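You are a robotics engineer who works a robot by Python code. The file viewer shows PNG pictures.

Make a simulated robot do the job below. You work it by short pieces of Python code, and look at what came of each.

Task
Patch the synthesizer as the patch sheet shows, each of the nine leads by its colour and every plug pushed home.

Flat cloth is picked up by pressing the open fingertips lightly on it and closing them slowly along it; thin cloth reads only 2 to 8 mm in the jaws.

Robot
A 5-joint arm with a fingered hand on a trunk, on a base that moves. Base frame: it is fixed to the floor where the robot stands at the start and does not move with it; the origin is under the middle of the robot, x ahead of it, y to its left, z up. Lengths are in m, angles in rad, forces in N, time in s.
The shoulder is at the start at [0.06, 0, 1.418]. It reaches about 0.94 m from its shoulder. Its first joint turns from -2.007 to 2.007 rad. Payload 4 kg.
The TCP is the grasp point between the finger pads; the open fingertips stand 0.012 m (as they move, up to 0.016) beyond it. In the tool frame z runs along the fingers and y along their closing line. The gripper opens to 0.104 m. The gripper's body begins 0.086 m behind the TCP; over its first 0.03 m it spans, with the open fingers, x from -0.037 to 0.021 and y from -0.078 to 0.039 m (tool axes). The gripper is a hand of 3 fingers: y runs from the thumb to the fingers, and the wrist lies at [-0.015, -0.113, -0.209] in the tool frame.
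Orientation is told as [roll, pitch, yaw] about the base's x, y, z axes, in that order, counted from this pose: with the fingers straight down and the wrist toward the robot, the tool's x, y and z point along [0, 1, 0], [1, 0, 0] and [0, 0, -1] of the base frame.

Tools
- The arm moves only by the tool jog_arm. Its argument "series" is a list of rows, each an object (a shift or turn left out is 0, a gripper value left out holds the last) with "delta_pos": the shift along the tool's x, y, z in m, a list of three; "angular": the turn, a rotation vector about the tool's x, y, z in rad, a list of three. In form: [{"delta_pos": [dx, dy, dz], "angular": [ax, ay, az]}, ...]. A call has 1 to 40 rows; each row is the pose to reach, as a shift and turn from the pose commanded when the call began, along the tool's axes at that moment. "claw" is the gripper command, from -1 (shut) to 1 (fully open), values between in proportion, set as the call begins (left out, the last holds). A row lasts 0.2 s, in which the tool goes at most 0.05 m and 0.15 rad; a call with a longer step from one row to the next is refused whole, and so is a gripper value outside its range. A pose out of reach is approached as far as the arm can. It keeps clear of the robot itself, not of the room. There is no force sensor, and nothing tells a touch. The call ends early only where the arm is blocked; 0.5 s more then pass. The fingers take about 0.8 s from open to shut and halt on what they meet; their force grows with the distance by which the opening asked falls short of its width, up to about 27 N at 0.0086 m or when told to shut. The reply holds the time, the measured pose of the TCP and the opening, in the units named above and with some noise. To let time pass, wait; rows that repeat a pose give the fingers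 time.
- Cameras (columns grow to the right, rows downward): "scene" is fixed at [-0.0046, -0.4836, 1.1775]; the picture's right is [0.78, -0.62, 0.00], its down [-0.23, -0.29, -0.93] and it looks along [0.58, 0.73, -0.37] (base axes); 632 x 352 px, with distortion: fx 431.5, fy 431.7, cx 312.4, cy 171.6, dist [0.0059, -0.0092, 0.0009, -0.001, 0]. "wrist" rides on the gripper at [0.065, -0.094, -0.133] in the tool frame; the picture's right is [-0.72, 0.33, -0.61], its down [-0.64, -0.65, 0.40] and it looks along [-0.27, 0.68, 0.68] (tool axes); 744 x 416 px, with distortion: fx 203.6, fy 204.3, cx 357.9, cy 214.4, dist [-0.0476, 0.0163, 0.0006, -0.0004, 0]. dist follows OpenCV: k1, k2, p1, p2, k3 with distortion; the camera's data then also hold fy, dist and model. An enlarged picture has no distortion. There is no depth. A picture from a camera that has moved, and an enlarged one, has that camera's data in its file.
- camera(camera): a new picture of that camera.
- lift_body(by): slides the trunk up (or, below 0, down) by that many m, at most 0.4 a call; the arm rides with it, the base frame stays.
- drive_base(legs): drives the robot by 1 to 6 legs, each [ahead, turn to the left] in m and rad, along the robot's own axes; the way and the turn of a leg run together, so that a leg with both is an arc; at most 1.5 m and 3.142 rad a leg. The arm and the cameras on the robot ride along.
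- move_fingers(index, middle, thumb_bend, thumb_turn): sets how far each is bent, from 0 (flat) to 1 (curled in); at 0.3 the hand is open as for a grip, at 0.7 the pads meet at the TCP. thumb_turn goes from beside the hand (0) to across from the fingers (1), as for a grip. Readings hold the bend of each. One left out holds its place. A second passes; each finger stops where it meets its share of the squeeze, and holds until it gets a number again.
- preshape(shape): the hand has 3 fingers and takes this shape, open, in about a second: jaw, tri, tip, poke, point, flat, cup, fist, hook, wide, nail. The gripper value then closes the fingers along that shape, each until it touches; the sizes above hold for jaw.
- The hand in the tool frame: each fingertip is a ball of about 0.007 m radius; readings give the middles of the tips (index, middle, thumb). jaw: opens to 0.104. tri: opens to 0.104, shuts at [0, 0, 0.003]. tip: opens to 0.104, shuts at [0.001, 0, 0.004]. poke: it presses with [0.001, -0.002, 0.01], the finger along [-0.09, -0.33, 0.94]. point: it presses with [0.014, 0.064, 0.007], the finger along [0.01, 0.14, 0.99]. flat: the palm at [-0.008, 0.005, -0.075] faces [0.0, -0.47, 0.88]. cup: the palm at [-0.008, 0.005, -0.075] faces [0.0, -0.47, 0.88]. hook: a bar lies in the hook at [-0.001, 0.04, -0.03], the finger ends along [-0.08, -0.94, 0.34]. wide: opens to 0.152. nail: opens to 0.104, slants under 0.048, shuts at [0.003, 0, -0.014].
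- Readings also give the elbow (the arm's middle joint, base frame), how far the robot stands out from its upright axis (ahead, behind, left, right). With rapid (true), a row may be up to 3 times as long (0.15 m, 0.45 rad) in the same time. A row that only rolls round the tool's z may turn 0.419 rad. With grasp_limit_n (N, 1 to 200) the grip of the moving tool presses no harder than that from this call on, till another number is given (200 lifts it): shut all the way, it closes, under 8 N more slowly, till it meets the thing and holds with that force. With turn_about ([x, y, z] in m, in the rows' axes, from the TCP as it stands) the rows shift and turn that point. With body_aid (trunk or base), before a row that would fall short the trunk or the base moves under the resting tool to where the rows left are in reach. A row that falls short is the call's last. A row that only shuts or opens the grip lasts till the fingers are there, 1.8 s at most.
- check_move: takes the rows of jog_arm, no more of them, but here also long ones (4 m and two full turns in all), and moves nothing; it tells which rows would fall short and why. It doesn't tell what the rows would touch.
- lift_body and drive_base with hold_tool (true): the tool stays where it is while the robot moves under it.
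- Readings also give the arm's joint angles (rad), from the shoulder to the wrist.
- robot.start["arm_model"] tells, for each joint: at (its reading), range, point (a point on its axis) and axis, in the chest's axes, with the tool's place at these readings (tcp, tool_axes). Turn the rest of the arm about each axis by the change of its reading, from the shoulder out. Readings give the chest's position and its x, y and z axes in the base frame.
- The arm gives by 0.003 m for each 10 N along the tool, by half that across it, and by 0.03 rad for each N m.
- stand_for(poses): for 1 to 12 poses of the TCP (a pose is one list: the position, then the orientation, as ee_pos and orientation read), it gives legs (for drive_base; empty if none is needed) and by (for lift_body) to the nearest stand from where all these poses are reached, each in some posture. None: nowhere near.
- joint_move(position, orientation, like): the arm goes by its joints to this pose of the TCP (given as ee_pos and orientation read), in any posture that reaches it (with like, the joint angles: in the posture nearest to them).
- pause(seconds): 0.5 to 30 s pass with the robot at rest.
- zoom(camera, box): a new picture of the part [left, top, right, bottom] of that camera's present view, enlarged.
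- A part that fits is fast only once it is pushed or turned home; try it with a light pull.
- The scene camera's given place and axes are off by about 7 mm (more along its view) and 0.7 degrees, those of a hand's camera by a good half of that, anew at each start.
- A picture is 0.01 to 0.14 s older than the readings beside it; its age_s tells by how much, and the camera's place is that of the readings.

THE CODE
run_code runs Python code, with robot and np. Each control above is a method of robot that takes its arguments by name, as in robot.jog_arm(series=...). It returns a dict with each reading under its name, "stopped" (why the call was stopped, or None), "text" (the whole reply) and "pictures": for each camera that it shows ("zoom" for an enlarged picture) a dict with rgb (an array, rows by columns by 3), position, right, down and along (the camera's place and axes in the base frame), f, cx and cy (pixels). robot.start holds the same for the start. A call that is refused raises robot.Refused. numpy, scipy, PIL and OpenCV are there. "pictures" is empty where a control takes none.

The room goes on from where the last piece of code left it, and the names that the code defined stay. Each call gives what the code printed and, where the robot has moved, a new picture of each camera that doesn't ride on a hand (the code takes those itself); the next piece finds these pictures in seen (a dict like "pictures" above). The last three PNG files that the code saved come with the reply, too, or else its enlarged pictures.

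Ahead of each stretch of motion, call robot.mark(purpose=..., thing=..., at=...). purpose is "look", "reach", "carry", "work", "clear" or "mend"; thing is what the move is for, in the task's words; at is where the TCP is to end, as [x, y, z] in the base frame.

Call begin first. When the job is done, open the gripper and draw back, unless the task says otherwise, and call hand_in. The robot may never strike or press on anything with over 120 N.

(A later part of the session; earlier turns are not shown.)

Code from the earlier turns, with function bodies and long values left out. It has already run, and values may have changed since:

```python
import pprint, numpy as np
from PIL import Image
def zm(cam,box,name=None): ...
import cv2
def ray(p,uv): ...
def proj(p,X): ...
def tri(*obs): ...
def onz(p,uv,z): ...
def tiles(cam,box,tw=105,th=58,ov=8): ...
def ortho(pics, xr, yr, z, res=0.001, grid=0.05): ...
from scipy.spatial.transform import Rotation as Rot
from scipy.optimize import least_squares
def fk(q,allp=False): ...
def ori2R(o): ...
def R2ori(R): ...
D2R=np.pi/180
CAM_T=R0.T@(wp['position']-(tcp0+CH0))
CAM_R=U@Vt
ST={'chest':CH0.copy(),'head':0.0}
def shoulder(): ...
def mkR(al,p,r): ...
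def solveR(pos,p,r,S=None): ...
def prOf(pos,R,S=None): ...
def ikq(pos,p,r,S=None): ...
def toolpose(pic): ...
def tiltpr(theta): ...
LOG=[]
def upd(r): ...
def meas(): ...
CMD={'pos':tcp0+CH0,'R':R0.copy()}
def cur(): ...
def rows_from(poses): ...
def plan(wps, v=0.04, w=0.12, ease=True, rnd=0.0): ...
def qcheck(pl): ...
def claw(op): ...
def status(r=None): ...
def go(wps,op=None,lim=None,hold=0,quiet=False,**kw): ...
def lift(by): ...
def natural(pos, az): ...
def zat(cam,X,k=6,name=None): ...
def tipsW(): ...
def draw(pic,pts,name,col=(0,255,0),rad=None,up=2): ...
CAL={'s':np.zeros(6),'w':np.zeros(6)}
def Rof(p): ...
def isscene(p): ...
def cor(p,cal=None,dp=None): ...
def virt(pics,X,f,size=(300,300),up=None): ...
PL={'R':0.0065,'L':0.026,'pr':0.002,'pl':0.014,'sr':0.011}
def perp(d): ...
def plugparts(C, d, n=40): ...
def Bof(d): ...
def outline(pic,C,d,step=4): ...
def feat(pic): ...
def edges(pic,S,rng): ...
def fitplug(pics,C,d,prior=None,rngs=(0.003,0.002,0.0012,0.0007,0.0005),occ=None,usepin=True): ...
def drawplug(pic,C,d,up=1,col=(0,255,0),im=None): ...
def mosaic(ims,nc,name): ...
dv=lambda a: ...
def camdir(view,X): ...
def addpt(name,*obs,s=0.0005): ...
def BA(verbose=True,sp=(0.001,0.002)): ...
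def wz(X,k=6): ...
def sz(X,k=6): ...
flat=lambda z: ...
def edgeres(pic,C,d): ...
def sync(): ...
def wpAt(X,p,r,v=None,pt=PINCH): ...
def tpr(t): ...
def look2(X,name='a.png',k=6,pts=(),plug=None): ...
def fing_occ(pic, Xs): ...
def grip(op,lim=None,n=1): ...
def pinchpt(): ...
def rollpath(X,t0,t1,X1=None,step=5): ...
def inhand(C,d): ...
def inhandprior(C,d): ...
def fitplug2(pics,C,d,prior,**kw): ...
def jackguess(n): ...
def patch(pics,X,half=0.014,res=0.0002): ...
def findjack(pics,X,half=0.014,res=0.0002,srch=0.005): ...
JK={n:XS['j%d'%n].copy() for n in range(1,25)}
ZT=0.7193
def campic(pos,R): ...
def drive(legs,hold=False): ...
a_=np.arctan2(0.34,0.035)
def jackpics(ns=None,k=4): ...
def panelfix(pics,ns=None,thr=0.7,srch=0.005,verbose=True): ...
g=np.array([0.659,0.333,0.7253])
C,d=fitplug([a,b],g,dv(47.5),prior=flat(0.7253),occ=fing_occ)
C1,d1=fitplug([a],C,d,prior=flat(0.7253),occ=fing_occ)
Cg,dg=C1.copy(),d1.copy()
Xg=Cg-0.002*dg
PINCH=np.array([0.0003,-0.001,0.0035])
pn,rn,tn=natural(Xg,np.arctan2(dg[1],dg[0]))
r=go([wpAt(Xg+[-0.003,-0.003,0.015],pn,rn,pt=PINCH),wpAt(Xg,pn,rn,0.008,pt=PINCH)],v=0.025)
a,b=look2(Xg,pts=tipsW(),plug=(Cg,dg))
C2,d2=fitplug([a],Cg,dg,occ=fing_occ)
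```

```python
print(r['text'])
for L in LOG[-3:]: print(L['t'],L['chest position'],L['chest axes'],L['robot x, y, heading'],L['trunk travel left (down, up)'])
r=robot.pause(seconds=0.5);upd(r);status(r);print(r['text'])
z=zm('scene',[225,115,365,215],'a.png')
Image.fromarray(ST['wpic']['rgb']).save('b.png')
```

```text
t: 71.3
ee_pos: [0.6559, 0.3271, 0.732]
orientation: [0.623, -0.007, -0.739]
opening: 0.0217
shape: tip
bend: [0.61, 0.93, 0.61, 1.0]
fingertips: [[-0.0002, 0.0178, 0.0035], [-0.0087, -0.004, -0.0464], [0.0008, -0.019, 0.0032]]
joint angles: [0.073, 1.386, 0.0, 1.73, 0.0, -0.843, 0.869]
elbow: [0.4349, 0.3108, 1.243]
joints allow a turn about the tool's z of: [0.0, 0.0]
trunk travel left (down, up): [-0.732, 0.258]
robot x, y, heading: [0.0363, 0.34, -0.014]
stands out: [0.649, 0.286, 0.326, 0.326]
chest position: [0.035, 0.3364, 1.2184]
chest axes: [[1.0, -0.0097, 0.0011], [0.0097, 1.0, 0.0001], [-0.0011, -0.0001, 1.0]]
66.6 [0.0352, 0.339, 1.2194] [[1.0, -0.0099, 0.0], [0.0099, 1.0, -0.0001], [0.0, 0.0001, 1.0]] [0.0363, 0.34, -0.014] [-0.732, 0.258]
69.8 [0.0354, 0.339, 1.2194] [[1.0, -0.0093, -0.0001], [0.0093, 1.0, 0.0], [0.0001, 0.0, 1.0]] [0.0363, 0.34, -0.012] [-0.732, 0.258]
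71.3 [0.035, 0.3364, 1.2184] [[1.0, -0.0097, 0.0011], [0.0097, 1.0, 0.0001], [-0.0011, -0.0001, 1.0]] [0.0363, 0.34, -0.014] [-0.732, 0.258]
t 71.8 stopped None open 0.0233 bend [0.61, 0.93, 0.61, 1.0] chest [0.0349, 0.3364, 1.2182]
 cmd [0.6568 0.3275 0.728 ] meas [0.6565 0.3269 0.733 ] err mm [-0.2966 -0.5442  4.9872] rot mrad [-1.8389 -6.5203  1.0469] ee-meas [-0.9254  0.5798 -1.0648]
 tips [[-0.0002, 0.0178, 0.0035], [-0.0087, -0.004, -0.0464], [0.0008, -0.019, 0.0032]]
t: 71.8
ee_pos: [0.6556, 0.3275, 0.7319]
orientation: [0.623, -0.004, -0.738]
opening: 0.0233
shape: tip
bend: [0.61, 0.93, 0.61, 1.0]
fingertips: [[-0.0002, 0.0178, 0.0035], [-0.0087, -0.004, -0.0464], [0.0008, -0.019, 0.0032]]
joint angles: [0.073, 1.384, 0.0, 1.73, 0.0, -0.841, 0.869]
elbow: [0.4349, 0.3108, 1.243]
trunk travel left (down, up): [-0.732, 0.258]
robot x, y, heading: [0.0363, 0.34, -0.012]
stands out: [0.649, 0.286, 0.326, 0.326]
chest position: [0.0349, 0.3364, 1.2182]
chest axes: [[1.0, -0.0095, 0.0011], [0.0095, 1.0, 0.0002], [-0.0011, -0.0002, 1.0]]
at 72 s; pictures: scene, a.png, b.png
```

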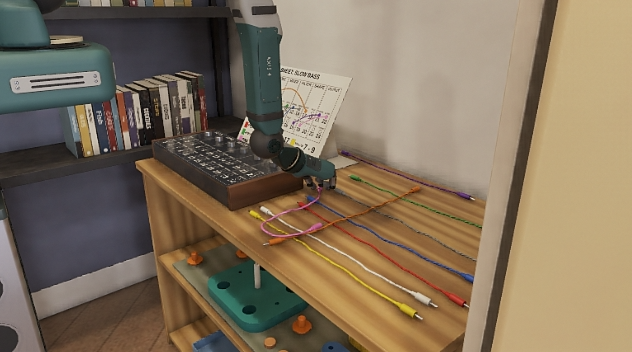

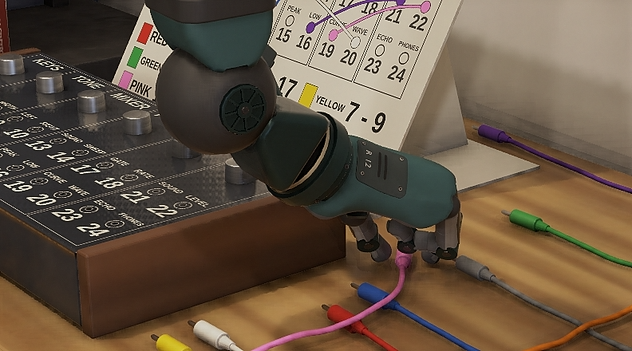

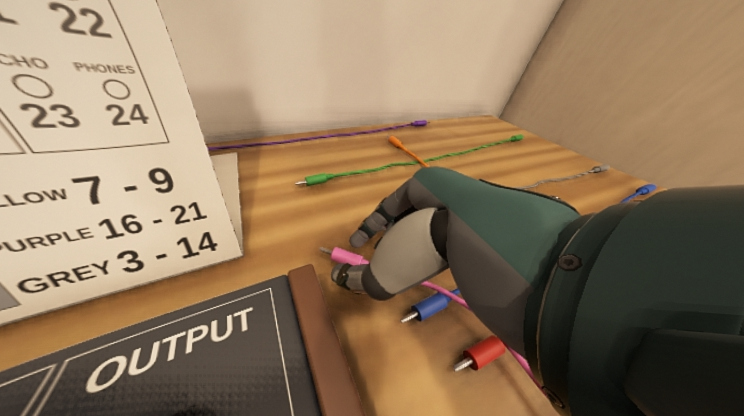

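```python
Xp=ST['P']+ST['R']@pinchpt();tw=tipsW()
b=sz(Xp);v=virt([b],Xp,np.linalg.norm(Xp-b['position'])*14000,(1000,560))
im=np.clip(v['rgb']*1.5,0,255).astype(np.uint8);im=drawplug(v,C2,d2,im=im)
for X,rad in ((tw[0],.007),(tw[2],.008)):
    u,w_=proj(v,X)[0];cv2.circle(im,(int(u),int(w_)),int(rad*v['f']/((X-v['position'])@v['along'])),(0,255,255),1)
Image.fromarray(im).save('a.png')
x,ob=panelfix(jackpics())
```

```text
Traceback (most recent call last):
  File "code30", line 8, in <module>
    x,ob=panelfix(jackpics())
         ~~~~~~~~^^^^^^^^^^^^
  File "code27", line 19, in panelfix
    o=pics[0]['position'];P=ST['P']
      ~~~~^^^
IndexError: list index out of range
at 72 s; pictures: a.png
```

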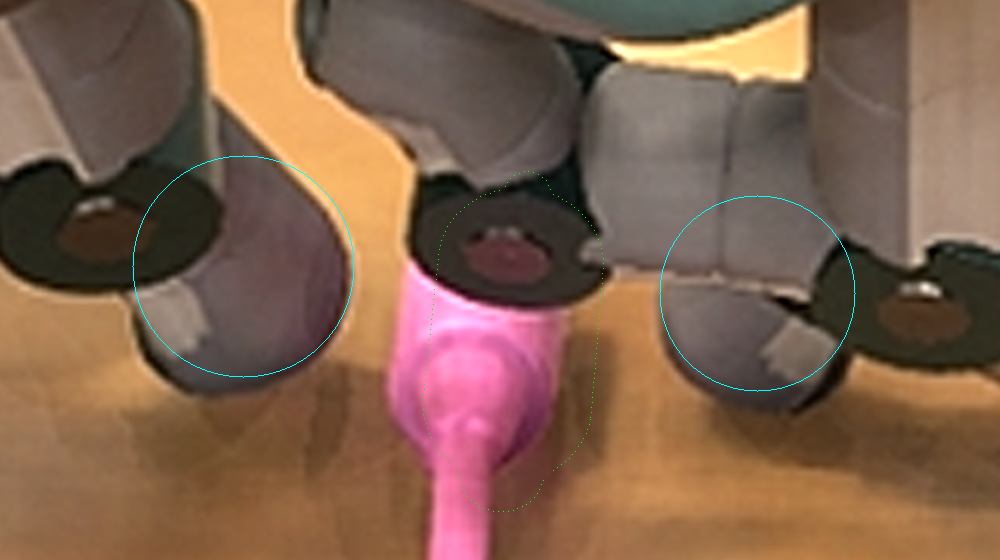

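```python
P_,p_,r_=cur()
r=go([(P_+[-0.001,0.001,0.0042],p_,r_)],ease=False)
r=grip(0,4)
Xp=ST['P']+ST['R']@pinchpt();tw=tipsW()
def bigview(pic,X,ppm=10000,size=(700,480),plug=None,balls=True,gain=1.3,pts=(),up=None):
    v=virt([pic],X,np.linalg.norm(X-pic['position'])*ppm,size,up=up);im=np.clip(v['rgb']*gain,0,255).astype(np.uint8)
    if plug is not None: im=drawplug(v,*plug,im=im)
    if balls:
        tw=tipsW()
        for Xb,rad in ((tw[0],.007),(tw[2],.008)):
            u,w_=proj(v,Xb)[0];cv2.circle(im,(int(round(u)),int(round(w_))),int(rad*v['f']/((Xb-v['position'])@v['along'])),(0,255,255),1)
    for Xb in pts:
        u,w_=proj(v,Xb)[0];cv2.drawMarker(im,(int(round(u)),int(round(w_))),(255,0,0),0,11,1)
    return im
a=wz(Xp);b=sz(Xp)
C3,d3=fitplug([a],Xp+0.002*d2,d2,occ=fing_occ);print(C3,d3,inhand(C3,d3))
mosaic([bigview(a,Xp,plug=(C3,d3)),bigview(b,Xp,plug=(C3,d3))],2,'a.png')
```

```text
t 72.5 stopped None open 0.0211 bend [0.6, 0.93, 0.63, 1.0] chest [0.0346, 0.3386, 1.2198]
 cmd [0.6558 0.3285 0.7322] meas [0.6565 0.3283 0.7338] err mm [ 0.7038 -0.1962  1.6464] rot mrad [-2.8639 -5.8626 -1.0722] ee-meas [-1.5259  2.1319 -2.024 ]
 tips [[-0.0002, 0.019, 0.0049], [-0.0087, -0.004, -0.0464], [0.0006, -0.0167, 0.0035]]
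t 73.8 stopped None open 0.0026 bend [0.67, 0.95, 0.69, 1.0] chest [0.0345, 0.3387, 1.22]
 cmd [0.6558 0.3285 0.7322] meas [0.6559 0.3292 0.733 ] err mm [0.1095 0.7046 0.8559] rot mrad [-1.723  -5.4178  0.4814] ee-meas [-1.0316  0.531  -0.9335]
 tips [[0.0016, 0.0092, 0.0044], [-0.0091, -0.0037, -0.0498], [0.0007, -0.0121, 0.0032]]
[0.66  0.332 0.724] [0.6637 0.7473 0.0319] (array([-0.0013,  0.0011,  0.0101]), array([ 0.83  , -0.0102,  0.5577]))
at 74 s; pictures: scene, a.png
```

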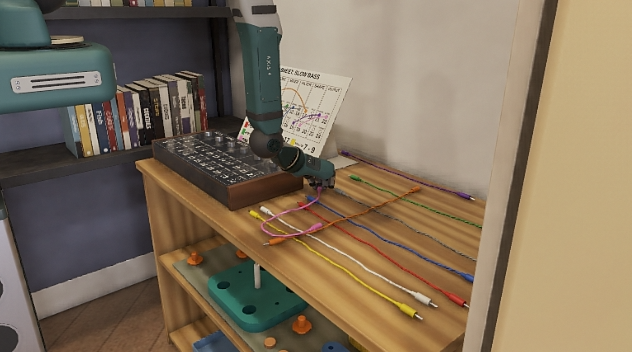

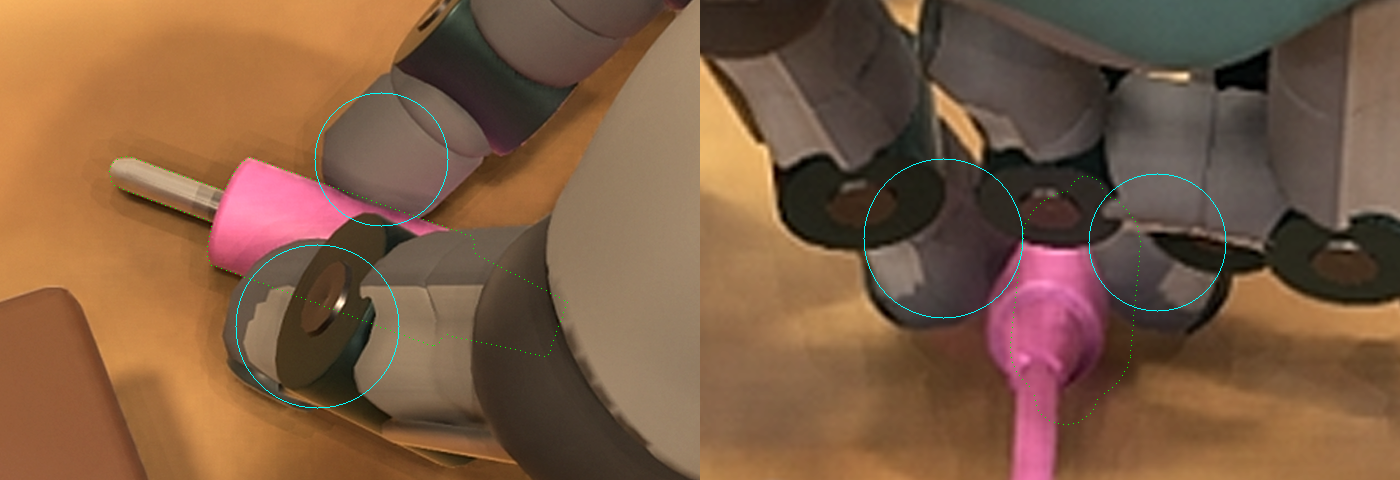

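```python
PINCH=np.array([0.0006,-0.0013,0.0037])
def pinchpt(): return PINCH.copy()
def inhandprior(C,d):
    c,dd=inhand(C,d);v=c-PINCH;v=v-dd*(v@dd)
    return [v[1]*1e3*30,dd[1]*60]
def ih_report(C,d):
    c,dd=inhand(C,d);v=c-PINCH;al=v@dd;n=np.cross(dd,[0,1,0]);n/=np.linalg.norm(n);n=n*np.sign(n[2])
    print('in hand: theta %.1f skew %.1f along %.1f out %.1f y %.1f'%(np.arctan2(dd[0],dd[2])/D2R,np.arcsin(dd[1])/D2R,al*1e3,v@n*1e3,(v-al*dd)[1]*1e3));return c,dd
C3,d3=fitplug([a],C3,d3,prior=inhandprior,occ=fing_occ);ch,dh=ih_report(C3,d3)
Xp=CMD['pos']+CMD['R']@PINCH
robot.mark(purpose='carry',thing='pink plug to jack 22',at=[0.508,0.404,0.835])
wps=rollpath(Xp,tn,46*D2R)
p46,r46=tpr(46*D2R);pi_,ri_=tpr(-45*D2R)
wps+=[wpAt(Xp+[-0.005,-0.015,0.05],p46,r46,0.02,pt=PINCH),wpAt([0.60,0.325,0.86],*tpr(10*D2R),pt=PINCH),wpAt([0.53,0.38,0.86],*tpr(-35*D2R),pt=PINCH),wpAt(JK[22]+[0,0,0.05],pi_,ri_,0.02,pt=PINCH)]
r=go(wps,w=0.125,v=0.03,rnd=0.8)
Xp=ST['P']+ST['R']@PINCH
a=wz(Xp+[0,0,-0.02],4);b=sz(Xp+[0,0,-0.02])
mosaic([a['rgb'],b['rgb']],2,'a.png')
Image.fromarray(ST['wpic']['rgb']).save('b.png')
```

```text
in hand: theta 54.6 skew 0.9 along 1.1 out 2.9 y 0.0
t 79.4 stopped None open 0.0032 bend [0.67, 0.97, 0.68, 1.0] chest [0.035, 0.3388, 1.22]
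 cmd [0.5091 0.4037 0.8331] meas [0.5109 0.4022 0.8317] err mm [ 1.8244 -1.5537 -1.4622] rot mrad [-1.8278  0.258   4.51  ] ee-meas [-2.0338  1.1496  1.6218]
 tips [[0.0016, 0.0092, 0.0044], [-0.0087, -0.0043, -0.0536], [0.0012, -0.0119, 0.0025]]
at 79 s; pictures: scene, a.png, b.png
```

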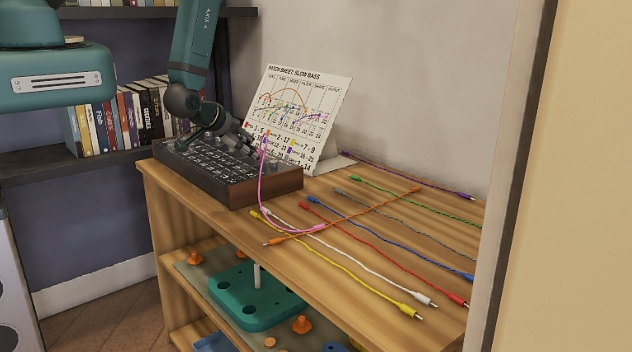

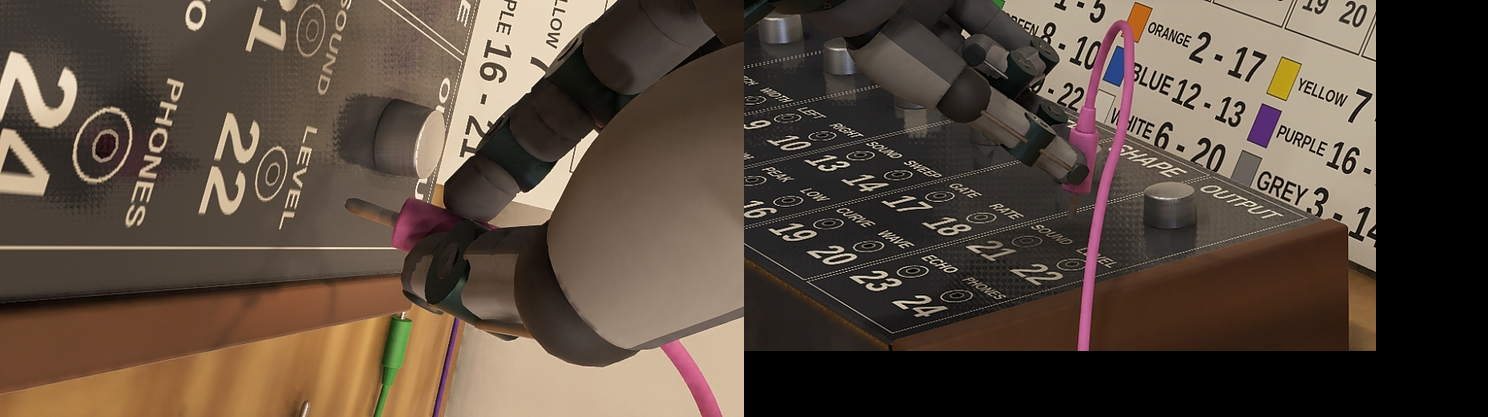

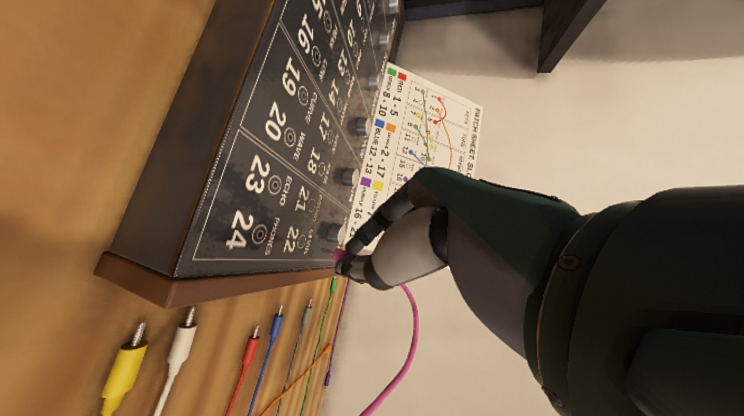

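```python
def applyfix(pic,x):
    Q=Rot.from_rotvec(x[3:]).as_matrix();P=ST['P0'];q=dict(pic)
    q.update(position=P+x[:3]+Q@(pic['position']-P),right=Q@pic['right'],down=Q@pic['down'],along=Q@pic['along']);return q
def scenefix(pic,ns,thr=0.6):
    E=[]
    for n in ns:
        X,sc,im=findjack([pic],JK[n],srch=0.003)
        if X is not None and sc>thr: E.append([(JK[n]-X)@pic['right'],(JK[n]-X)@pic['down']])
    return np.array(E)
def near(n,k=8): return sorted(JK,key=lambda m:np.linalg.norm(JK[m]-JK[n]))[:k]
def tipof(C,d): return C+d*(PL['L']/2+PL['pl'])
USED=set()
def measure(n,ch,dh,name='a.png',usescene=True,prior=inhandprior,rngs=(0.003,0.002,0.0012,0.0007,0.0005)):
    P,R=meas();ST['P'],ST['R']=P,R;ST['P0']=P.copy()
    ns=[m for m in near(n,14) if m not in USED]
    x,ob=panelfix(jackpics(ns,4),ns,thr=0.62);ST['fix']=x
    Q=Rot.from_rotvec(x[3:]).as_matrix();ST['P'],ST['R']=P+x[:3],Q@R
    C,d=ST['P']+ST['R']@ch,ST['R']@dh;Xc=(C+JK[n])/2
    a=applyfix(wz(Xc,6),x);b=sz(Xc)
    C1,d1=fitplug([a],C,d,prior=prior,occ=fing_occ,rngs=rngs);print('wrist only: tip-jack mm',(tipof(C1,d1)-JK[n])*1e3,'d',d1);ih_report(C1,d1)
    if usescene:
        C,d=fitplug([a,b],C1,d1,prior=lambda C,d:0.1*np.array(prior(C,d)),occ=fing_occ,rngs=(0.002,0.0012,0.0007,0.0005));print('both: tip-jack mm',(tipof(C,d)-JK[n])*1e3,'d',d)
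    else: C,d=C1,d1
    c,dd=ih_report(C,d)
    Xv=(tipof(C,d)+C)/2 if tipof(C,d)[2]<0.79 else (C+JK[n])/2
    mosaic([bigview(p,Xv,9000,(620,560),plug=(C,d),balls=False,pts=[JK[n]],up=[0,0,1],gain=1.5) for p in (a,b)],2,name)
    ST['ab']=(a,b);return C,d,c,dd
print(scenefix(sz(JK[21]),near(22,10))*1e3)
C,d,ch,dh=measure(22,ch,np.array([.707,0,.707]))
```

```text
[[ 0.0163 -0.0993]
 [-0.0272 -0.0876]
 [ 0.0386 -0.0551]
 [ 0.0513 -0.0423]
 [-0.0385 -0.0337]
 [ 0.0367 -0.0483]
 [-0.0235 -0.0789]
 [ 0.0563 -0.0522]
 [ 0.018  -0.0113]
 [ 0.0391 -0.1009]]
panelfix [22, 21, 24, 23, 18, 20, 17, 19, 14, 16, 13, 15, 10] mm/mrad [-3.2707 -1.2015  0.6901 -2.7078  1.4125 -0.8701] rms 0.02347972912750928
wrist only: tip-jack mm [-2.8054 -2.1506 22.088 ] d [-0.1566  0.0958 -0.983 ]
in hand: theta 55.6 skew -0.3 along 0.8 out 3.5 y 0.0
both: tip-jack mm [-0.6747 -2.2091 21.2107] d [-0.1596  0.095  -0.9826]
in hand: theta 55.8 skew -0.4 along 1.3 out 5.5 y 1.2
at 79 s; pictures: a.png
```

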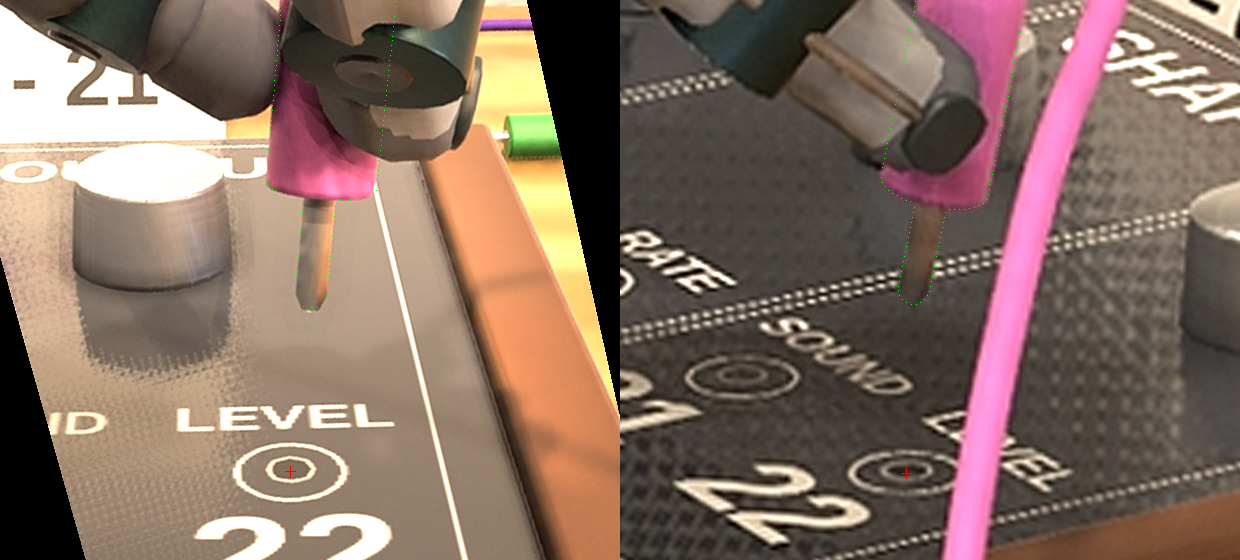

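```python
FIXLOG=[]
def logfix(): FIXLOG.append(dict(P0=ST['P0'].copy(),x=ST['fix'].copy(),q=np.array(ST['r']['joint angles']),cmd=CMD['pos'].copy(),Rc=CMD['R'].copy(),R=ST['R'].copy(),cal=CAL['w'].copy(),chest=ST['chest'].copy()))
logfix()
def aim(target,ch,dh,dw=np.array([0,0,-1.]),v=None,rot=True,err=True):
    # commanded pose that puts the pin's tip at target with the plug along dw
    e=ST['P']-CMD['pos'] if err else np.zeros(3);Q=ST['R']@CMD['R'].T if err else np.eye(3);th=tipof(ch,dh)
    P,p,r=cur()
    if not err:
        p,r=tpr(-np.arctan2(dh[0],dh[2]))
    def f(x):
        R=Q@solveR(x[:3],x[3],x[4])[0]
        return np.r_[(x[:3]+e+R@th-target)*1e3,((R@dh-dw)*100 if rot else [(x[3]-p)*100,(x[4]-r)*100])]
    x=least_squares(f,np.r_[target+[0,0,0.03],p,r]).x
    return (x[:3],x[3],x[4]) if v is None else (x[:3],x[3],x[4],v)
w_=aim(JK[22]+[0,0,0.005],ch,dh);print(w_,cur())
r=go([w_],v=0.008,w=0.08)
C,d,ch,dh=measure(22,ch,dh);logfix()
```

```text
(array([0.5044, 0.4082, 0.8159]), np.float64(0.45835058815006574), np.float64(-1.1711877320196125)) (array([0.5091, 0.4037, 0.8331]), np.float64(0.6000642203991302), np.float64(-1.0290547020095984))
t 80.6 stopped None open 0.0032 bend [0.67, 0.97, 0.68, 1.0] chest [0.0349, 0.3387, 1.22]
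 cmd [0.5044 0.4082 0.8159] meas [0.5032 0.4075 0.8144] err mm [-1.263  -0.6494 -1.4865] rot mrad [-0.7646 -0.2659  7.5261] ee-meas [-0.8823 -0.1242  0.6578]
 tips [[0.0016, 0.0092, 0.0044], [-0.0087, -0.0043, -0.0536], [0.001, -0.0107, 0.0026]]
panelfix [22, 21, 24, 23, 18, 20, 17, 19, 14, 16, 13, 15, 10, 12] mm/mrad [-0.687  -1.4151  0.271  -2.9181  0.6476 -2.4054] rms 0.03068122579390559
wrist only: tip-jack mm [-2.5561  0.502   5.1217] d [ 0.0093 -0.0027 -1.    ]
in hand: theta 55.3 skew -0.4 along 0.7 out 3.5 y 0.0
both: tip-jack mm [-0.0847  0.6039  4.5336] d [ 0.0034 -0.0038 -1.    ]
in hand: theta 55.5 skew -0.6 along 1.3 out 5.8 y 1.4
at 81 s; pictures: scene, a.png
```

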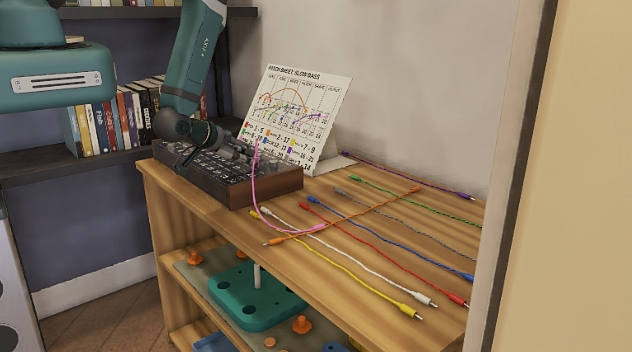

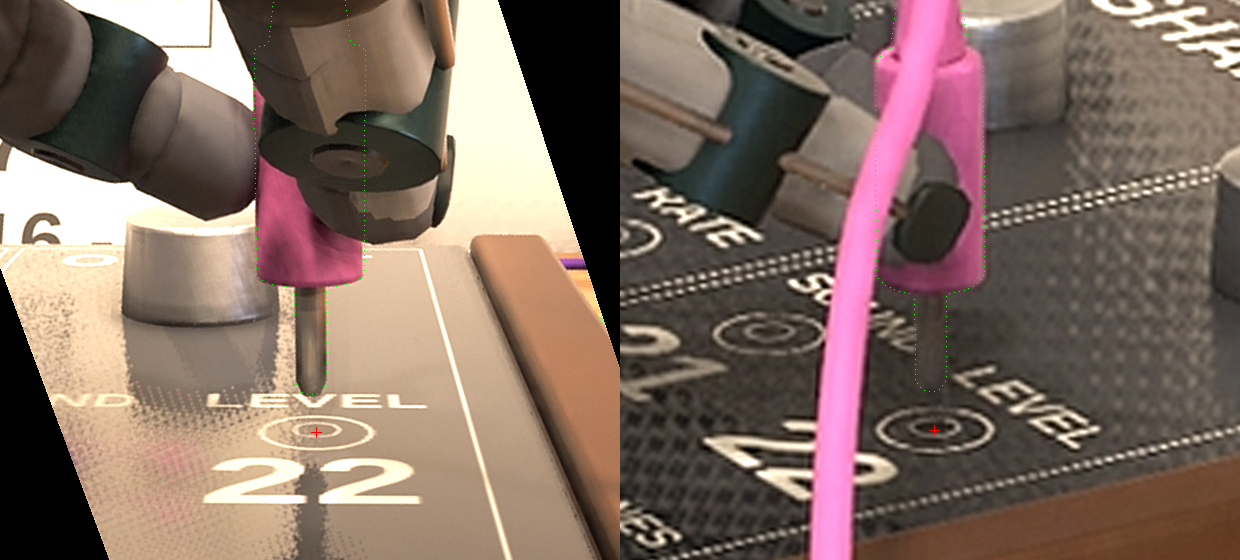

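```python
def shift(dx,v=0.006,**kw):
    P,p,r=cur();return go([(P+np.array(dx),p,r)],v=v,**kw)
e=JK[22]-tipof(C,d)
robot.mark(purpose='work',thing='pink plug pushed into jack 22',at=[float(x) for x in CMD['pos']+e+[0,0,-0.0135]])
P_,p_,r_=cur()
r=go([(P_+[e[0],e[1],e[2]+0.0015],p_,r_),(P_+e+[0,0,-0.014],p_,r_)],v=0.004)
USED.add(22)
C,d,ch,dh=measure(22,ch,dh);logfix()
```

```text
t 82.1 stopped None open 0.0041 bend [0.7, 0.97, 0.68, 1.0] chest [0.0344, 0.3388, 1.22]
 cmd [0.5045 0.4076 0.7974] meas [0.5025 0.4078 0.7988] err mm [-1.9815  0.1816  1.432 ] rot mrad [-4.4726 -2.1703  6.5802] ee-meas [ 0.3515 -0.8513 -0.327 ]
 tips [[0.0011, 0.0057, 0.0035], [-0.0087, -0.0043, -0.0536], [0.0007, -0.0081, 0.0021]]
panelfix [24, 20, 17, 16, 15] mm/mrad [-0.55   -2.4294 -0.4366 -0.1718  0.1904 -0.7054] rms 0.021843783497209692
wrist only: tip-jack mm [ -3.7863   0.2382 -11.7494] d [-0.1778  0.1048 -0.9785]
in hand: theta 67.8 skew -0.2 along 0.1 out 8.5 y 0.0
both: tip-jack mm [ -2.9113   0.7776 -11.8867] d [-0.1416  0.132  -0.9811]
in hand: theta 66.8 skew 2.2 along 0.3 out 8.5 y -0.2
at 82 s; pictures: scene, a.png
```

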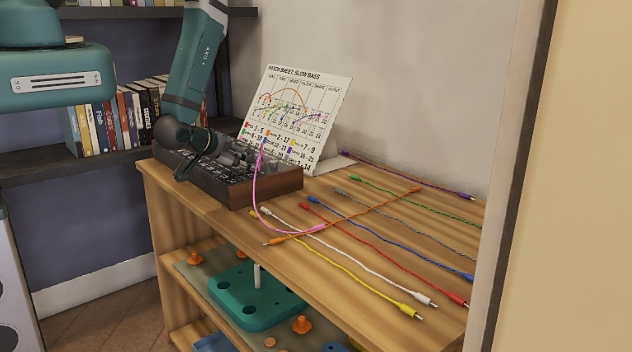

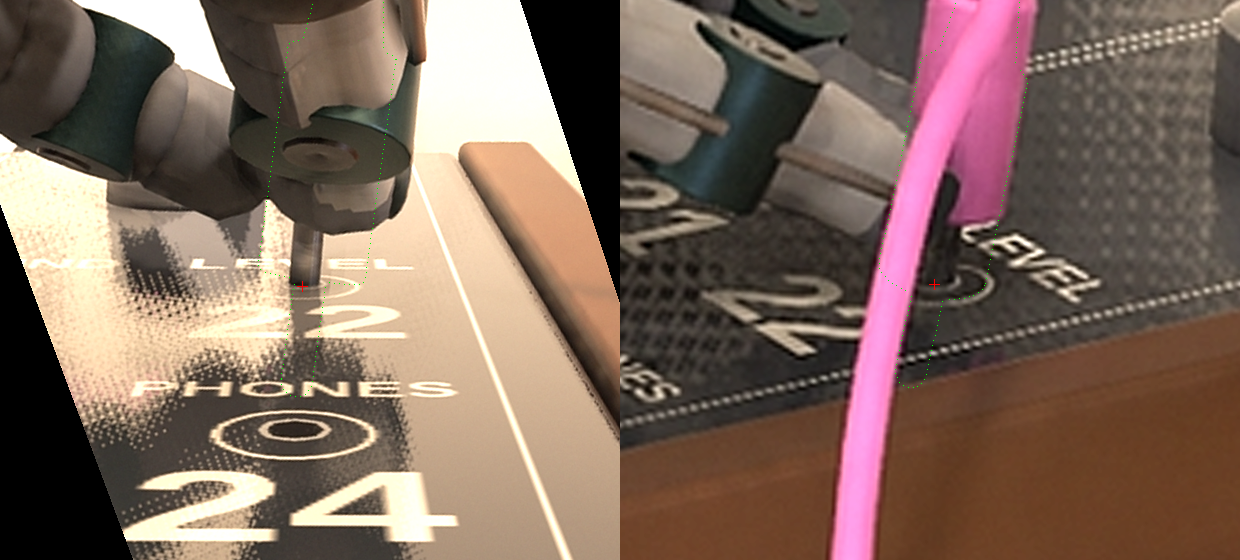

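```python
def jackprior(n):
    def f(C,d):
        s=(JK[n][2]-0.002-C[2])/d[2];X=C+s*d
        return (X-JK[n])[:2]*1e3*3
    return f
def standing(n,depth,d=None,name='a.png',usescene=True,ppm=9000,rngs=(0.003,0.002,0.0012,0.0007,0.0005),fix=True):
    P,R=meas();ST['P'],ST['R']=P,R;ST['P0']=P.copy()
    ns=[m for m in near(n,14) if m not in USED and m!=n]
    x=np.zeros(6)
    if fix:
        pics=jackpics(ns,4)
        if pics: x,ob=panelfix(pics,ns,thr=0.62)
    ST['fix']=x;Q=Rot.from_rotvec(x[3:]).as_matrix();ST['P'],ST['R']=P+x[:3],Q@R
    d=np.array([0,0,-1.]) if d is None else d;C=JK[n]-d*(PL['L']/2+PL['pl']-depth)
    a=applyfix(wz(C,5),x);b=sz(C)
    occ=lambda pic,Xs:fing_occ(pic,Xs)|(Xs[:,2]<0.7805)
    C,d=fitplug([a,b] if usescene else [a],C,d,prior=jackprior(n),occ=occ,rngs=rngs)
    print('gap mm %.1f'%(((C+d*PL['L']/2)[2]-JK[n][2])*1e3),'lean',d,'C-jack',(C-JK[n])*1e3)
    mosaic([bigview(p,C+[0,0,0.002],ppm,(620,600),plug=(C,d),balls=False,pts=[JK[n]],up=[0,0,1],gain=1.4) for p in (a,b)],2,name)
    ST['ab']=(a,b);return C,d
r=grip(0.021,4)
P_,p_,r_=cur();pi_,ri_=tpr(-45*D2R)
Xn=CMD['pos']+CMD['R']@PINCH;print(Xn)
r=go([wpAt(Xn+[0.002,-0.002,0.024],pi_,ri_,pt=PINCH)],v=0.012,w=0.1)
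Cs,ds=standing(22,0.006,np.array([-0.1,0.1,-0.99]));logfix()
```

```text
t 83.4 stopped None open 0.0226 bend [0.6, 0.93, 0.6, 1.0] chest [0.0349, 0.3387, 1.22]
 cmd [0.5045 0.4076 0.7974] meas [0.5033 0.4066 0.7959] err mm [-1.2205 -1.0102 -1.461 ] rot mrad [-2.8227  0.1988  5.8661] ee-meas [-1.6095 -0.4595  1.066 ]
 tips [[-0.0003, 0.0189, 0.0038], [-0.0091, -0.0037, -0.048], [0.0, -0.0188, 0.0019]]
[0.5063 0.4051 0.7948]
t 84.7 stopped None open 0.0243 bend [0.61, 0.93, 0.6, 1.0] chest [0.0349, 0.3387, 1.22]
 cmd [0.5072 0.4054 0.8218] meas [0.5054 0.4037 0.8231] err mm [-1.8167 -1.781   1.2238] rot mrad [-0.5451 -0.8512  3.1236] ee-meas [-0.4907  1.0357 -1.4628]
 tips [[0.0005, 0.0188, 0.0039], [-0.0091, -0.0037, -0.048], [0.0, -0.0188, 0.0019]]
panelfix [21, 24, 23, 18, 20, 17, 19, 14, 16, 13, 15] mm/mrad [-0.5665 -1.0662 -0.9605 -2.0971  0.3398 -0.4369] rms 0.01826241451392186
gap mm 9.6 lean [-0.0006  0.0737 -0.9973] C-jack [ 0.1463 -1.9929 22.2328]
at 85 s; pictures: scene, a.png
```

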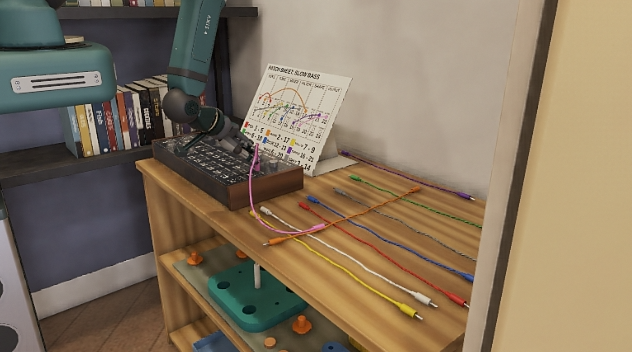

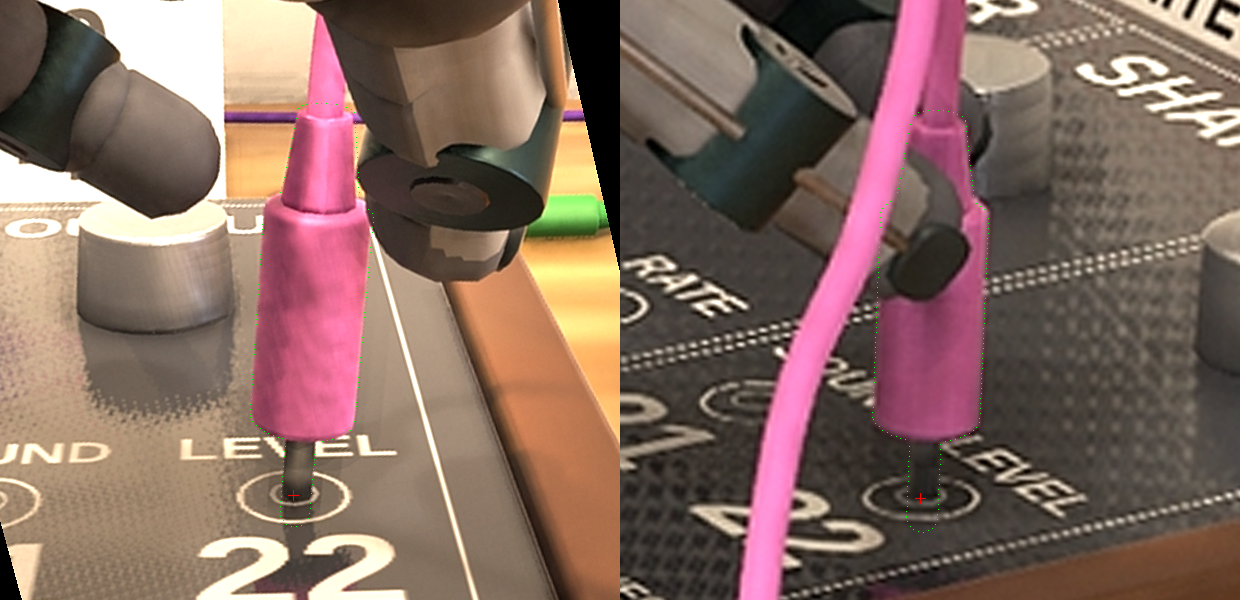

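```python
los=PINCH-CAM_T;los/=np.linalg.norm(los)
CAL['w'][:3]+=-0.0025*(CAM_R.T@los);ST['P']=ST['P']+0.0025*(ST['R']@los)
def aimpt(target,pt,p=None,r=None,v=None):
    e=ST['P']-CMD['pos'];Q=ST['R']@CMD['R'].T;_,p0,r0=cur();p=p0 if p is None else p;r=r0 if r is None else r
    pos=np.array(target,float)
    for i in range(3): pos=target-e-Q@solveR(pos,p,r)[0]@pt
    return (pos,p,r) if v is None else (pos,p,r,v)
zh=ST['R'][:,2].copy();zh[2]=0;zh/=np.linalg.norm(zh)
Xneck=Cs-ds*(PL['L']/2+0.006)+0.0005*zh
print('now',ST['P']+ST['R']@PINCH,'want',Xneck)
e0=ST['P']-CMD['pos'];print(e0)
r=go([aimpt(Xneck,PINCH)],v=0.006,ease=False,quiet=True)
r=grip(0,10)
Cs,ds=standing(22,0.004,ds);logfix()
print('pinch-jack',(ST['P']+ST['R']@PINCH-JK[22])*1e3)
```

```text
now [0.5083 0.4002 0.8183] want [0.5107 0.3977 0.821 ]
[ 0.     -0.0029 -0.0005]
t 87.1 stopped None open 0.0052 bend [0.7, 0.96, 0.66, 1.0] chest [0.0349, 0.3387, 1.22]
 cmd [0.5097 0.4029 0.8245] meas [0.5074 0.4018 0.8239] err mm [-2.2345 -1.1021 -0.541 ] rot mrad [-6.2896 -1.7734  5.2258] ee-meas [ 0.8693  0.7535 -0.0317]
 tips [[0.0009, 0.0059, 0.0032], [-0.0094, -0.0043, -0.0515], [-0.0004, -0.0119, 0.002]]
panelfix [21, 24, 23, 18, 20, 17, 19, 14, 16, 13, 15, 10] mm/mrad [ 2.3866 -1.2064 -0.1249 -0.0937  1.3055  0.6759] rms 0.019487590645186417
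gap mm 9.6 lean [ 0.0237  0.0845 -0.9961] C-jack [-0.7138 -2.3175 22.2604]
pinch-jack [ 0.7188 -3.079  40.6818]
at 87 s; pictures: scene, a.png
```

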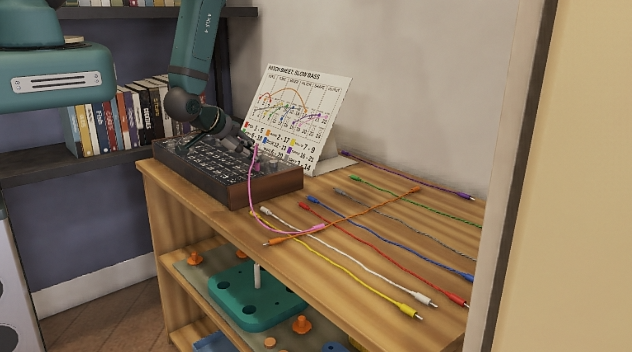

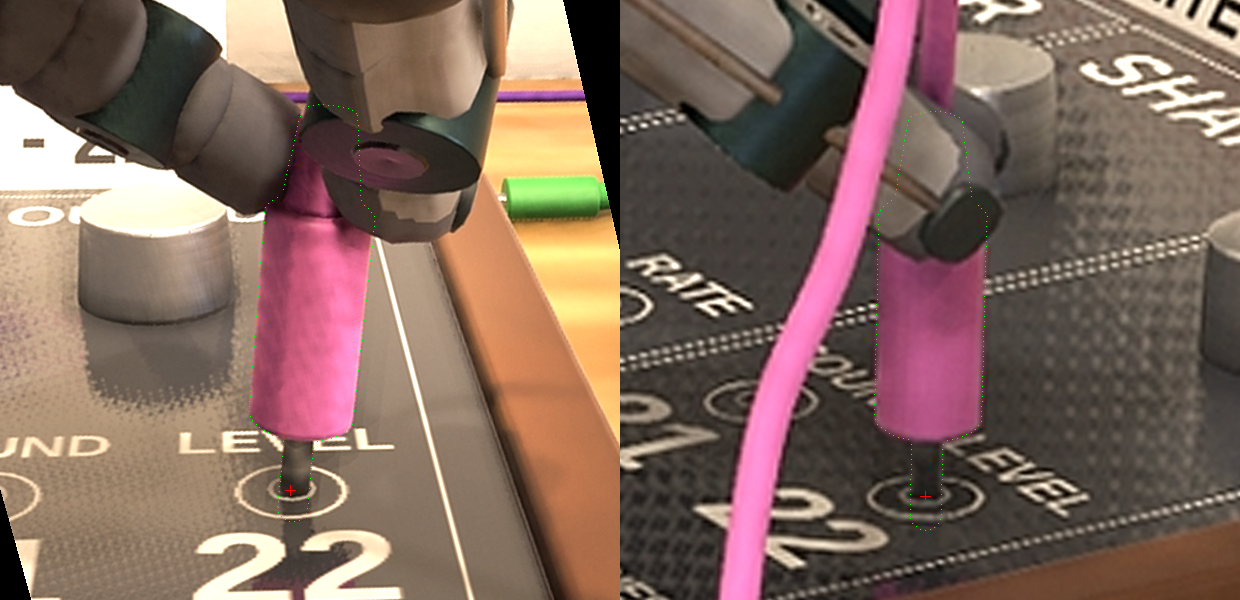

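```python
lat=(JK[22]-(Cs-ds*0.0187));lat[2]=0;print(lat)
P_,p_,r_=cur()
r=go([(P_+lat+[0,0,-0.001],p_,r_),(P_+lat+[0,0,-0.013],p_,r_)],v=0.003)
Cs,ds=standing(22,0.012,None);logfix()
print('pinch-jack',(ST['P']+ST['R']@PINCH-JK[22])*1e3,'true-cmd',(ST['P']-CMD['pos'])*1e3,r['chest axes'])
```

```text
[0.0012 0.0039 0.    ]
t 89.0 stopped None open 0.0045 bend [0.7, 1.0, 0.66, 1.0] chest [0.0342, 0.3387, 1.22]
 cmd [0.5108 0.4068 0.8115] meas [0.5112 0.4069 0.8148] err mm [0.4109 0.0793 3.3056] rot mrad [ 2.0075 -8.0497  3.7384] ee-meas [-1.833  -1.1249 -0.3784]
 tips [[0.0009, 0.0059, 0.0032], [-0.0081, -0.0031, -0.0591], [-0.0008, -0.0113, 0.0018]]
panelfix [21, 24, 23, 18, 20, 17, 19, 16] mm/mrad [ 0.7942 -1.7533 -1.4665 -2.2032  0.6097  0.1333] rms 0.021333481194925164
gap mm -0.1 lean [-0.0426 -0.017  -0.9989] C-jack [ 0.736   0.2362 12.5825]
pinch-jack [ 2.9647  1.4782 30.18  ] true-cmd [ 1.2051 -1.674   1.8391] [[1.0, -0.0093, 0.0006], [0.0093, 1.0, -0.0001], [-0.0006, 0.0001, 1.0]]
at 89 s; pictures: scene, a.png
```

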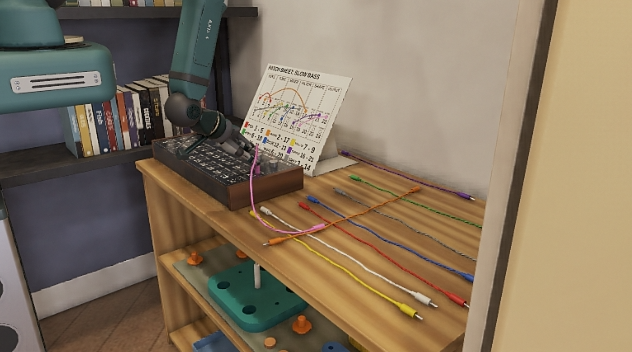

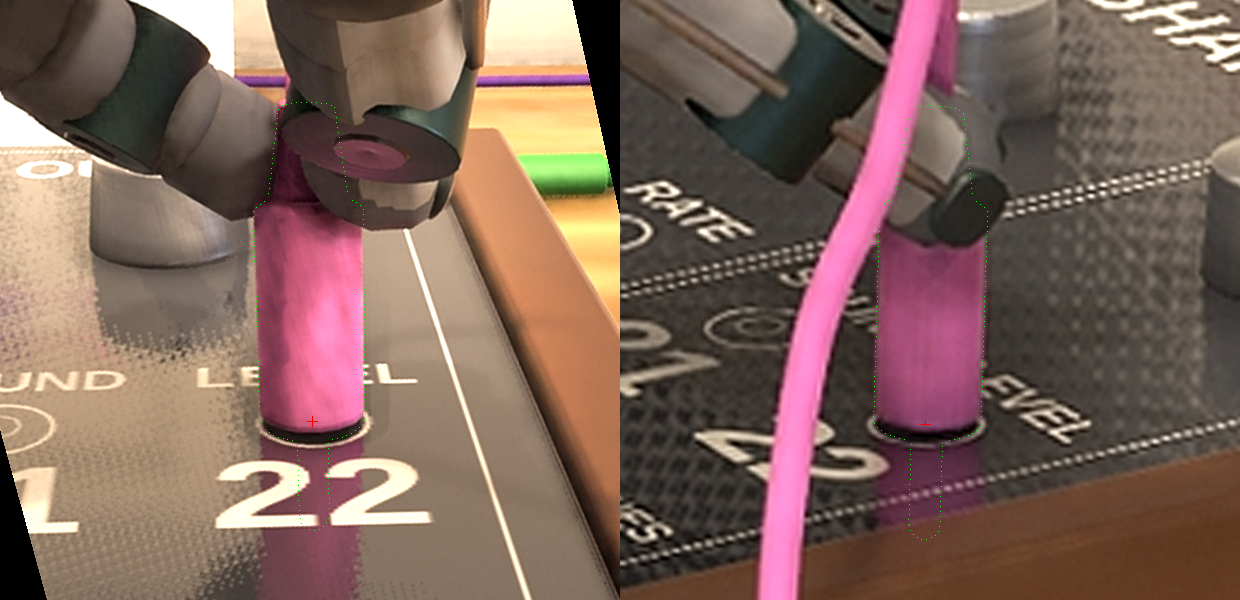

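```python
def gapview(n,pic,ppm=22000,size=(440,300)):
    return bigview(pic,JK[n]+[0,0,0.002],ppm,size,balls=False,pts=[JK[n]],up=[0,0,1],gain=1.4)
a0,b0=ST['ab'];a0=applyfix(wz(JK[22],6),ST['fix']);ims=[gapview(22,a0),gapview(22,b0)]
r=shift([-0.001,-0.0005,-0.0025],v=0.003)
Cs,ds=standing(22,0.013,None,name='b.png');logfix()
print('pinch-jack',(ST['P']+ST['R']@PINCH-JK[22])*1e3,'true-cmd',(ST['P']-CMD['pos'])*1e3,r['chest axes'])
a1=applyfix(wz(JK[22],6),ST['fix']);ims+=[gapview(22,a1),gapview(22,ST['ab'][1])]
mosaic(ims,2,'a.png')
```

```text
t 89.7 stopped None open 0.0045 bend [0.7, 1.0, 0.66, 1.0] chest [0.0342, 0.3387, 1.22]
 cmd [0.5098 0.4063 0.809 ] meas [0.511  0.4074 0.8127] err mm [1.1386 1.0373 3.7699] rot mrad [  0.8775 -10.726    7.6287] ee-meas [-0.7607 -0.5828  0.6573]
 tips [[0.0009, 0.0059, 0.0032], [-0.0081, -0.0031, -0.0591], [-0.0008, -0.0113, 0.0018]]
panelfix [21, 24, 23, 18, 20, 17, 19, 14, 16, 13, 15, 10] mm/mrad [ 0.7288 -2.4194 -0.6295 -1.1607  2.0915 -3.1161] rms 0.020468227323991683
gap mm 3.4 lean [-0.0366 -0.0069 -0.9993] C-jack [ 0.6188  0.1711 16.0599]
pinch-jack [ 2.6304  1.2687 28.9835] true-cmd [ 1.8674 -1.3822  3.1404] [[1.0, -0.0094, 0.0006], [0.0094, 1.0, -0.0001], [-0.0006, 0.0001, 1.0]]
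at 90 s; pictures: scene, b.png, a.png
```

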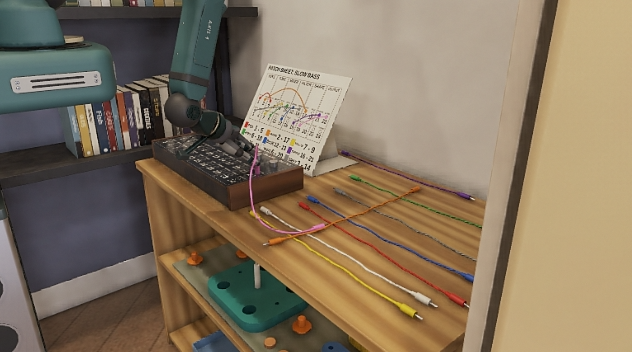

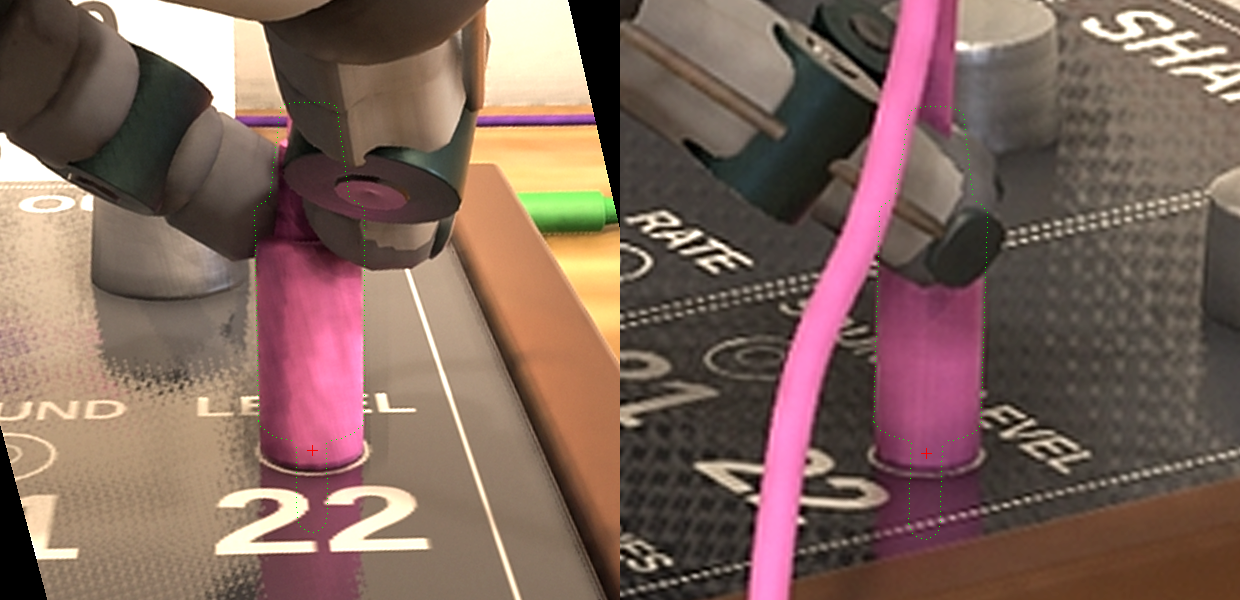

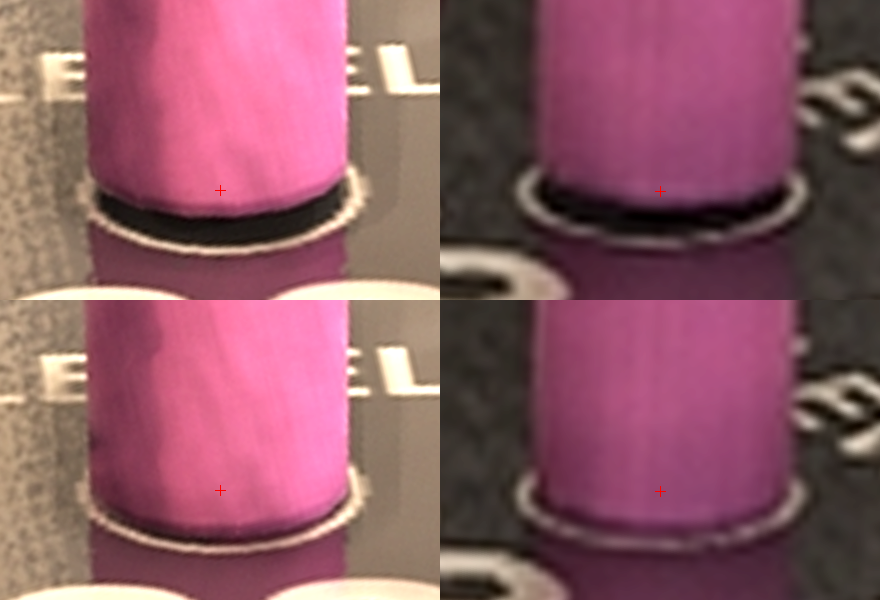

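```python
def gaps(n,fix=True):
    P,R=meas();ST['P'],ST['R']=P,R;ST['P0']=P.copy();x=np.zeros(6)
    ns=[m for m in near(n,14) if m not in USED and m!=n];pics=jackpics(ns,4)
    if pics and fix: x,ob=panelfix(pics,ns,thr=0.62,verbose=False)
    ST['fix']=x;Q=Rot.from_rotvec(x[3:]).as_matrix();ST['P'],ST['R']=P+x[:3],Q@R
    print('pinch-jack',(ST['P']+ST['R']@PINCH-JK[n])*1e3,'true-cmd',(ST['P']-CMD['pos'])*1e3,'chest tilt',ST['r']['chest axes'][0][2],ST['r']['chest axes'][1][2])
    return [gapview(n,applyfix(wz(JK[n],6),x)),gapview(n,sz(JK[n]))]
r=shift([-0.001,0,-0.0015],v=0.003,quiet=True)
ims=gaps(22)
robot.mark(purpose='work',thing='pink plug in jack 22, light pull',at=[float(x) for x in CMD['pos']+[0,0,0.009]])
r=shift([0,0,0.009],v=0.003,op=0,lim=2)
ims+=gaps(22)
mosaic(ims,2,'a.png')
```

```text
pinch-jack [ 1.4452  1.18   28.8317] true-cmd [ 1.6766 -1.4725  4.4877] chest tilt 0.0007 -0.0001
t 91.5 stopped None open 0.0036 bend [0.68, 0.97, 0.66, 1.0] chest [0.035, 0.3388, 1.2199]
 cmd [0.5088 0.4063 0.8165] meas [0.5087 0.4067 0.816 ] err mm [-0.1168  0.3087 -0.5076] rot mrad [-1.4055 -3.1533  3.4845] ee-meas [-0.1052 -1.2543 -2.1651]
 tips [[0.0025, 0.0075, 0.0047], [-0.0091, -0.0043, -0.0538], [-0.0001, -0.0123, 0.0025]]
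pinch-jack [ 0.7072  0.3478 31.2472] true-cmd [ 0.9662 -2.2991 -2.091 ] chest tilt -0.0001 -0.0002
at 91 s; pictures: scene, a.png
```

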